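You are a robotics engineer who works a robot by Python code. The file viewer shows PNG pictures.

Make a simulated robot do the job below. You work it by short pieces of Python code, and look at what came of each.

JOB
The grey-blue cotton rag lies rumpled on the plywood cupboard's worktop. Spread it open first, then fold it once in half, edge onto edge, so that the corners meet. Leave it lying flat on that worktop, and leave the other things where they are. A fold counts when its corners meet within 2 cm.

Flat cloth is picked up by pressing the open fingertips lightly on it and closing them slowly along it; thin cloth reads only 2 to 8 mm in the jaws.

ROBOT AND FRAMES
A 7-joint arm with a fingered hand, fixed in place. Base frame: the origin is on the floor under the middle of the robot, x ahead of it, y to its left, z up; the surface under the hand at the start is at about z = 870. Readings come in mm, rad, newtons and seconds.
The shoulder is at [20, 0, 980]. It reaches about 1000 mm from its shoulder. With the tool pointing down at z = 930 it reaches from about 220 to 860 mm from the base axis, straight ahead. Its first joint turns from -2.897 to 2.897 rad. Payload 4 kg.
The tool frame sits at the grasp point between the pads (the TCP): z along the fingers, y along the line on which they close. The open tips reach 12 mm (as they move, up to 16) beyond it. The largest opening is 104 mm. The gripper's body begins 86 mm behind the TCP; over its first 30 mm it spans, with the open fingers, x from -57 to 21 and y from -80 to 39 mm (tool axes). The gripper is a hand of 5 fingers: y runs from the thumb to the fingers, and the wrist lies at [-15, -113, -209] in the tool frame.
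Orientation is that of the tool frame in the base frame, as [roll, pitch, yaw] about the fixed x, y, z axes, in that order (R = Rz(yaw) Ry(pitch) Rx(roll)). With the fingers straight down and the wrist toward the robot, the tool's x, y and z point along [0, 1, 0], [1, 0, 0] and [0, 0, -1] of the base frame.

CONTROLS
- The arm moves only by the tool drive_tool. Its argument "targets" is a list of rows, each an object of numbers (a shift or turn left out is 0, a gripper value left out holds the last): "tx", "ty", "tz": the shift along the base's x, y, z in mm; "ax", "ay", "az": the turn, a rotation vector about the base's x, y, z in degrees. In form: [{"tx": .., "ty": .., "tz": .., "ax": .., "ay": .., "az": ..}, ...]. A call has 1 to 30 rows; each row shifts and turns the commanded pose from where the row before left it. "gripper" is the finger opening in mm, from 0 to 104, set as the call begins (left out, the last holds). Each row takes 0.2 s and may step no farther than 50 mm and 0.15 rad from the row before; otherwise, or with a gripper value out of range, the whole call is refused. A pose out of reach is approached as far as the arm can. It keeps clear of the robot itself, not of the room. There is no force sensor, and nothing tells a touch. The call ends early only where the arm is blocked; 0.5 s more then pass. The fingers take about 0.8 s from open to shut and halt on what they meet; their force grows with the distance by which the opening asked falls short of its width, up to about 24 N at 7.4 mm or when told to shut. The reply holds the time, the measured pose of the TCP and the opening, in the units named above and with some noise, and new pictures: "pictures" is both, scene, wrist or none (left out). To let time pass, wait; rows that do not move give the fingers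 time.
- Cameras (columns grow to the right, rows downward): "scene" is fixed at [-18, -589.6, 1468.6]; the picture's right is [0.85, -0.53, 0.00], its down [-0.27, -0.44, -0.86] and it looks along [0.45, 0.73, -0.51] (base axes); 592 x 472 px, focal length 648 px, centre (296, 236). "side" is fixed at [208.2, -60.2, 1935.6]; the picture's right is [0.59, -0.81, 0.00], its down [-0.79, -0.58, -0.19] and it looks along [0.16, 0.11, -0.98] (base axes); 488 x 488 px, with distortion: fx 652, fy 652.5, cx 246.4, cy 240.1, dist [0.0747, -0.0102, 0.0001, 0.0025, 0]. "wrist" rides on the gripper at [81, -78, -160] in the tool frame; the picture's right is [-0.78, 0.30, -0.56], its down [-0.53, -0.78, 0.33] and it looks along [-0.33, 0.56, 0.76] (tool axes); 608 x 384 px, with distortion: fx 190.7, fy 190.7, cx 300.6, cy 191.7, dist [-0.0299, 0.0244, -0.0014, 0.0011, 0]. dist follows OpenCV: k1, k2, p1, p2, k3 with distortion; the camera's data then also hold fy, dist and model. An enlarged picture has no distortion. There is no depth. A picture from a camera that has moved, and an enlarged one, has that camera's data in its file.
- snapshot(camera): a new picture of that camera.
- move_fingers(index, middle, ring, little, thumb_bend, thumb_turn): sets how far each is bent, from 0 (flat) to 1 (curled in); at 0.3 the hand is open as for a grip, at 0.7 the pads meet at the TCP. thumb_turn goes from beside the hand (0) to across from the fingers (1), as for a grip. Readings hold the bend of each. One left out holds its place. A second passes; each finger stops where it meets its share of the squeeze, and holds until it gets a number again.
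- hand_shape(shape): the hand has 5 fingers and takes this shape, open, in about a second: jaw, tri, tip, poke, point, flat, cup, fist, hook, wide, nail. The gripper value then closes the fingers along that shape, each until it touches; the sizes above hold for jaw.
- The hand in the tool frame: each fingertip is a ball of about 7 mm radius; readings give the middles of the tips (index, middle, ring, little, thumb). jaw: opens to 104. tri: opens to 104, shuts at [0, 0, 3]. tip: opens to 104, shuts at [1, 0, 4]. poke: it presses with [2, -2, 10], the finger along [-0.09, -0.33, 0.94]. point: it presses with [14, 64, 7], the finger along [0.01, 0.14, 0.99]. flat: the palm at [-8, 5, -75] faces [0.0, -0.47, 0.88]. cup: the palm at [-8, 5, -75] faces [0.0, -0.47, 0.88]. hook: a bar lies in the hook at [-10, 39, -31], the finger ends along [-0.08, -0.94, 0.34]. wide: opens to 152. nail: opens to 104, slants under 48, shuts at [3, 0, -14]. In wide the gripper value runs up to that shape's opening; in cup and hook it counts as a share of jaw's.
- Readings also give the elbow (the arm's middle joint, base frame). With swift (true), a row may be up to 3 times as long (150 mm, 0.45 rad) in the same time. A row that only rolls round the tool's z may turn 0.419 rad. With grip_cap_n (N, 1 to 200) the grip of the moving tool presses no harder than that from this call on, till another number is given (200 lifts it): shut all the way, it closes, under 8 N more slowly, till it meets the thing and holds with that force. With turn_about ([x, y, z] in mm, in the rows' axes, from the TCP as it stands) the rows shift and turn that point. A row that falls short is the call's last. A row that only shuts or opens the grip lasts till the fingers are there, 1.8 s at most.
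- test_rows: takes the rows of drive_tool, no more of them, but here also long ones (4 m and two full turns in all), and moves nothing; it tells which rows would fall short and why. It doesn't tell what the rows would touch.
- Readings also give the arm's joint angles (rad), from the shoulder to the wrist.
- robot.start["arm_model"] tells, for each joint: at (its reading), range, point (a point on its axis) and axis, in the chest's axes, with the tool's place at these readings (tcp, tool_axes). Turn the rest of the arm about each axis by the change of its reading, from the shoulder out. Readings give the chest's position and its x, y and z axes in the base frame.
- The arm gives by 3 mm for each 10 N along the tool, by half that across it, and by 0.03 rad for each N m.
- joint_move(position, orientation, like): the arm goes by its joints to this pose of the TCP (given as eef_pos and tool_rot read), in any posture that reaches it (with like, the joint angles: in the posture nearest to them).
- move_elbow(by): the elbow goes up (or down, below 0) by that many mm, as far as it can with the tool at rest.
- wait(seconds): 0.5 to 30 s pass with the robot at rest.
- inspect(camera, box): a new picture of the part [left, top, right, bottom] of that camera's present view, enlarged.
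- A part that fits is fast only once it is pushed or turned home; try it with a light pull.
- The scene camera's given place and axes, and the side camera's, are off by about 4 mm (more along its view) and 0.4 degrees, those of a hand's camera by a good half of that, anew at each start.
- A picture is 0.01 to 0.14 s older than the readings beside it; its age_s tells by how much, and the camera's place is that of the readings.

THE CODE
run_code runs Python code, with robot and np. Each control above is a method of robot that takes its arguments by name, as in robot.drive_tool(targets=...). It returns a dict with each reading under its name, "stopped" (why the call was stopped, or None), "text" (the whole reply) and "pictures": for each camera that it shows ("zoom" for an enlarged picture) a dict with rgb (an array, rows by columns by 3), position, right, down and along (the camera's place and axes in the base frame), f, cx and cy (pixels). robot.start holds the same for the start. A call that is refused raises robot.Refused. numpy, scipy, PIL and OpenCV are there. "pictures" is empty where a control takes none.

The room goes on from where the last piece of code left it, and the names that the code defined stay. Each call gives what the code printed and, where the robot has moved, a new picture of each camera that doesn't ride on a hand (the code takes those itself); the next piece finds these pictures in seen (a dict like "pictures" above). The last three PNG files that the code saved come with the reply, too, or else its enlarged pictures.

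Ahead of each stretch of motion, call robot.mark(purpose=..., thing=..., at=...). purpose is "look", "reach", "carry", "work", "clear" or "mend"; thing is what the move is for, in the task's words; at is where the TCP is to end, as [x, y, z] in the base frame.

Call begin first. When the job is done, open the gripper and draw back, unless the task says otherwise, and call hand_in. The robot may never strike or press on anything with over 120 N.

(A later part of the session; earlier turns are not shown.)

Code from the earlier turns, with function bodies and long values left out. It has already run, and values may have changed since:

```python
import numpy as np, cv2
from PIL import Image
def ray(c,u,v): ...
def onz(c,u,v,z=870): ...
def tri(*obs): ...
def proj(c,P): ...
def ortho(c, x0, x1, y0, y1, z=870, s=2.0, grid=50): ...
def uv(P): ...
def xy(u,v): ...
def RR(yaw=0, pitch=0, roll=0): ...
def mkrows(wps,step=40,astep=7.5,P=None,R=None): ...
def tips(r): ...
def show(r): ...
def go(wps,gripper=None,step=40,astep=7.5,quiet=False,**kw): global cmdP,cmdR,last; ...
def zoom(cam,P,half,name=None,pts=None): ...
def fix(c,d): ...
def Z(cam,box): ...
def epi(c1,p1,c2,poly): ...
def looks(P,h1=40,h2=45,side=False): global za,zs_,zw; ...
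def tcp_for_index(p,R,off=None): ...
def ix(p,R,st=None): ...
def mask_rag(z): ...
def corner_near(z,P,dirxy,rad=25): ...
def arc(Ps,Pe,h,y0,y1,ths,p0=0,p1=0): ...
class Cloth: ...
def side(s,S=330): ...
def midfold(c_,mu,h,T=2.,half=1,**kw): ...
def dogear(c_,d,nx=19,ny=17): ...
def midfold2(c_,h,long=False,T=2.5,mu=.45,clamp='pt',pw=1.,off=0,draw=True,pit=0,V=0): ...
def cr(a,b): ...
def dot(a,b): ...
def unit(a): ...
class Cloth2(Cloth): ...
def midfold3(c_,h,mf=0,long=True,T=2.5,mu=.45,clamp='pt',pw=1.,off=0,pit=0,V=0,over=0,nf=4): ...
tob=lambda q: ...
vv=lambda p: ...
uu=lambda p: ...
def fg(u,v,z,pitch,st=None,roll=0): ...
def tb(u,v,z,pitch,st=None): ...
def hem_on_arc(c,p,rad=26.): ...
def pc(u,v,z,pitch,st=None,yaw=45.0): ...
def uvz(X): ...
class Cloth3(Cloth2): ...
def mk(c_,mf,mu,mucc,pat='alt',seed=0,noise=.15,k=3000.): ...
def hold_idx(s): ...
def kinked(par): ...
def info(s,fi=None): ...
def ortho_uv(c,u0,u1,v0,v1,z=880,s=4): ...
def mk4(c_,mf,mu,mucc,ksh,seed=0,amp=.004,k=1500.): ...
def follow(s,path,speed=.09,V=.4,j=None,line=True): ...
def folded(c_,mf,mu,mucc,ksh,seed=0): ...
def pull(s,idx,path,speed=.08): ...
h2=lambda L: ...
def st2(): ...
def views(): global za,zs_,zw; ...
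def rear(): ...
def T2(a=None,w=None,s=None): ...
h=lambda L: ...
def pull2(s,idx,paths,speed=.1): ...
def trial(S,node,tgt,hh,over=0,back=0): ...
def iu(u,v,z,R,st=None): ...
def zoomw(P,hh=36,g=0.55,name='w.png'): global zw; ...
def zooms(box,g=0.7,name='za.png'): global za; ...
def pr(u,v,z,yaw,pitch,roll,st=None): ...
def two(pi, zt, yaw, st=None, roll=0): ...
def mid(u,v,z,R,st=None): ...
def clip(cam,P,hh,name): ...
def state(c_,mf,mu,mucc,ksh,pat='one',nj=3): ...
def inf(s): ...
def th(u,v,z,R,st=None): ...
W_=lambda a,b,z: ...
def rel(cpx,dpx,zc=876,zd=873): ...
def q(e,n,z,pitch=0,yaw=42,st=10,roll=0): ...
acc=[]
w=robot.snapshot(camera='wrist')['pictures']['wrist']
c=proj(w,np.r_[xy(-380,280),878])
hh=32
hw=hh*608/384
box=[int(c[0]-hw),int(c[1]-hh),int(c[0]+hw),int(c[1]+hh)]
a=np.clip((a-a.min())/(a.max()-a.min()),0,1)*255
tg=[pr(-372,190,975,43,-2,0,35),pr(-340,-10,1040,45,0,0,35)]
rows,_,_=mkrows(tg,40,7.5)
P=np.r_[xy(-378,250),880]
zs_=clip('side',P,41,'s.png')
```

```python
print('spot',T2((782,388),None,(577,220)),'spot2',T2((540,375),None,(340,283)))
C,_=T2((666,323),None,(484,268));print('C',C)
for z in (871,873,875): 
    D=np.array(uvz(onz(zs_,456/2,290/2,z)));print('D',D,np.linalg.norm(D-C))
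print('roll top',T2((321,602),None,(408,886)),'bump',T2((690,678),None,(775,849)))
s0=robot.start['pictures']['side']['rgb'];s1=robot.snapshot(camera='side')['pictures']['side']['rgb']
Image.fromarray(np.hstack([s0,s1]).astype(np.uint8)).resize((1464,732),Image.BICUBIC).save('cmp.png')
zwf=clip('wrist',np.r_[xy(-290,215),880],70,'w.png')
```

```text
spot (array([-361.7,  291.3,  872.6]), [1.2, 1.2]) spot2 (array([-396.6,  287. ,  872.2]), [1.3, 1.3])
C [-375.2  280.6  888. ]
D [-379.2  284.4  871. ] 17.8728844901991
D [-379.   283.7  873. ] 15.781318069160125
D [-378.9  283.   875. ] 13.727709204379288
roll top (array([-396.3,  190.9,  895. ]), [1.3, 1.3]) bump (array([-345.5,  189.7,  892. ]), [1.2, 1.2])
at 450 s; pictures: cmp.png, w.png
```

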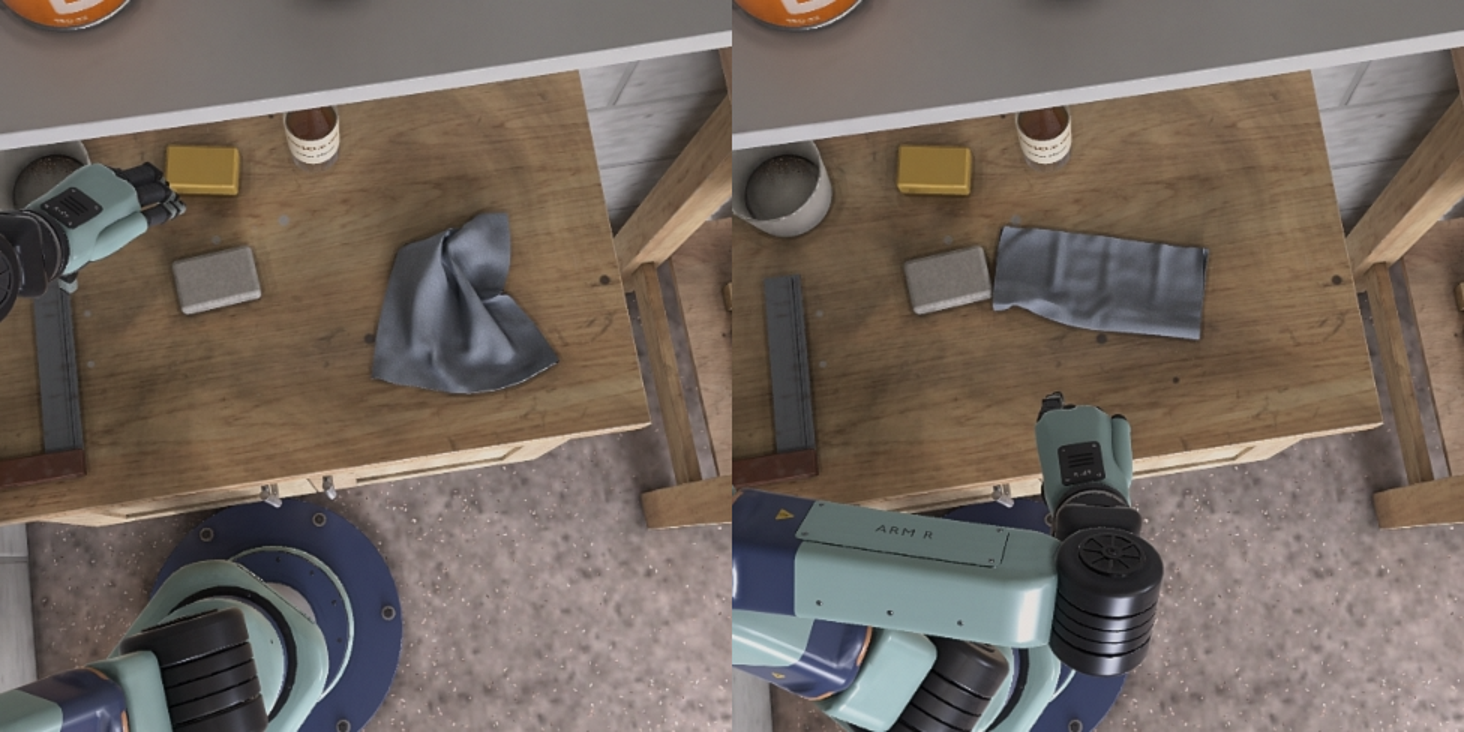

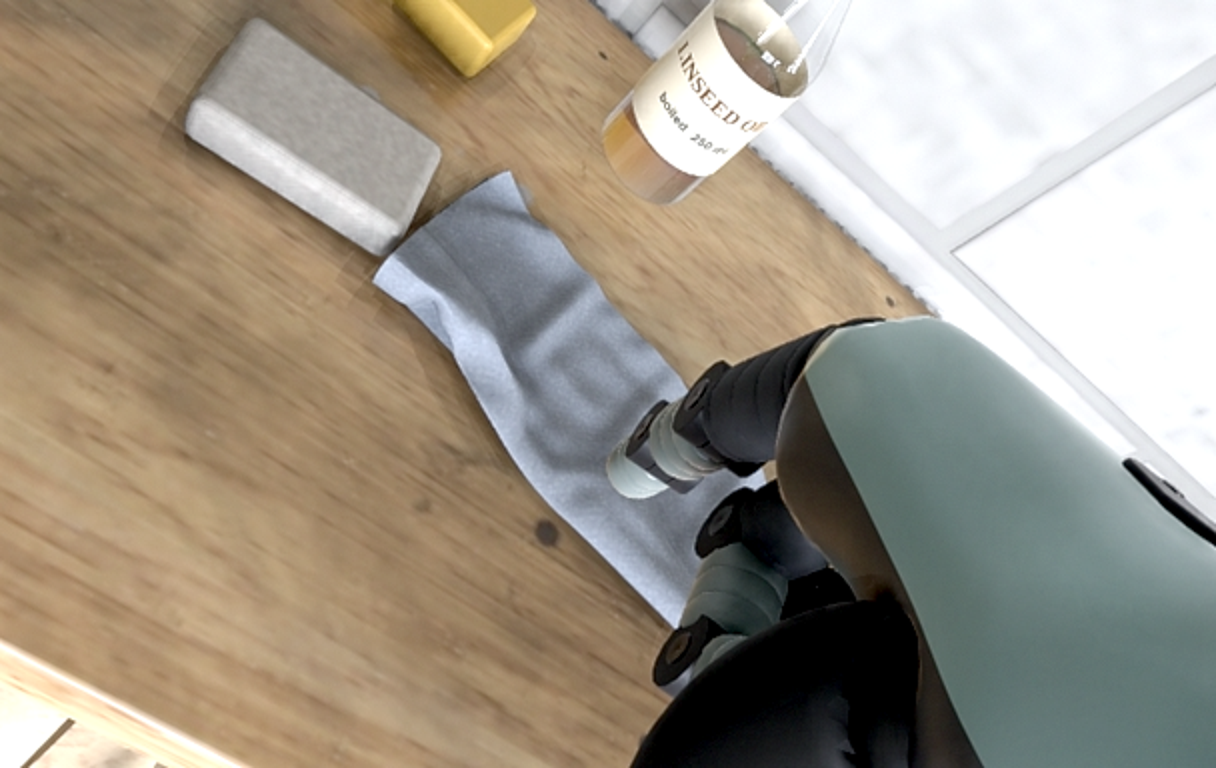

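Request:
hand_in()

```text
Handed in.
```

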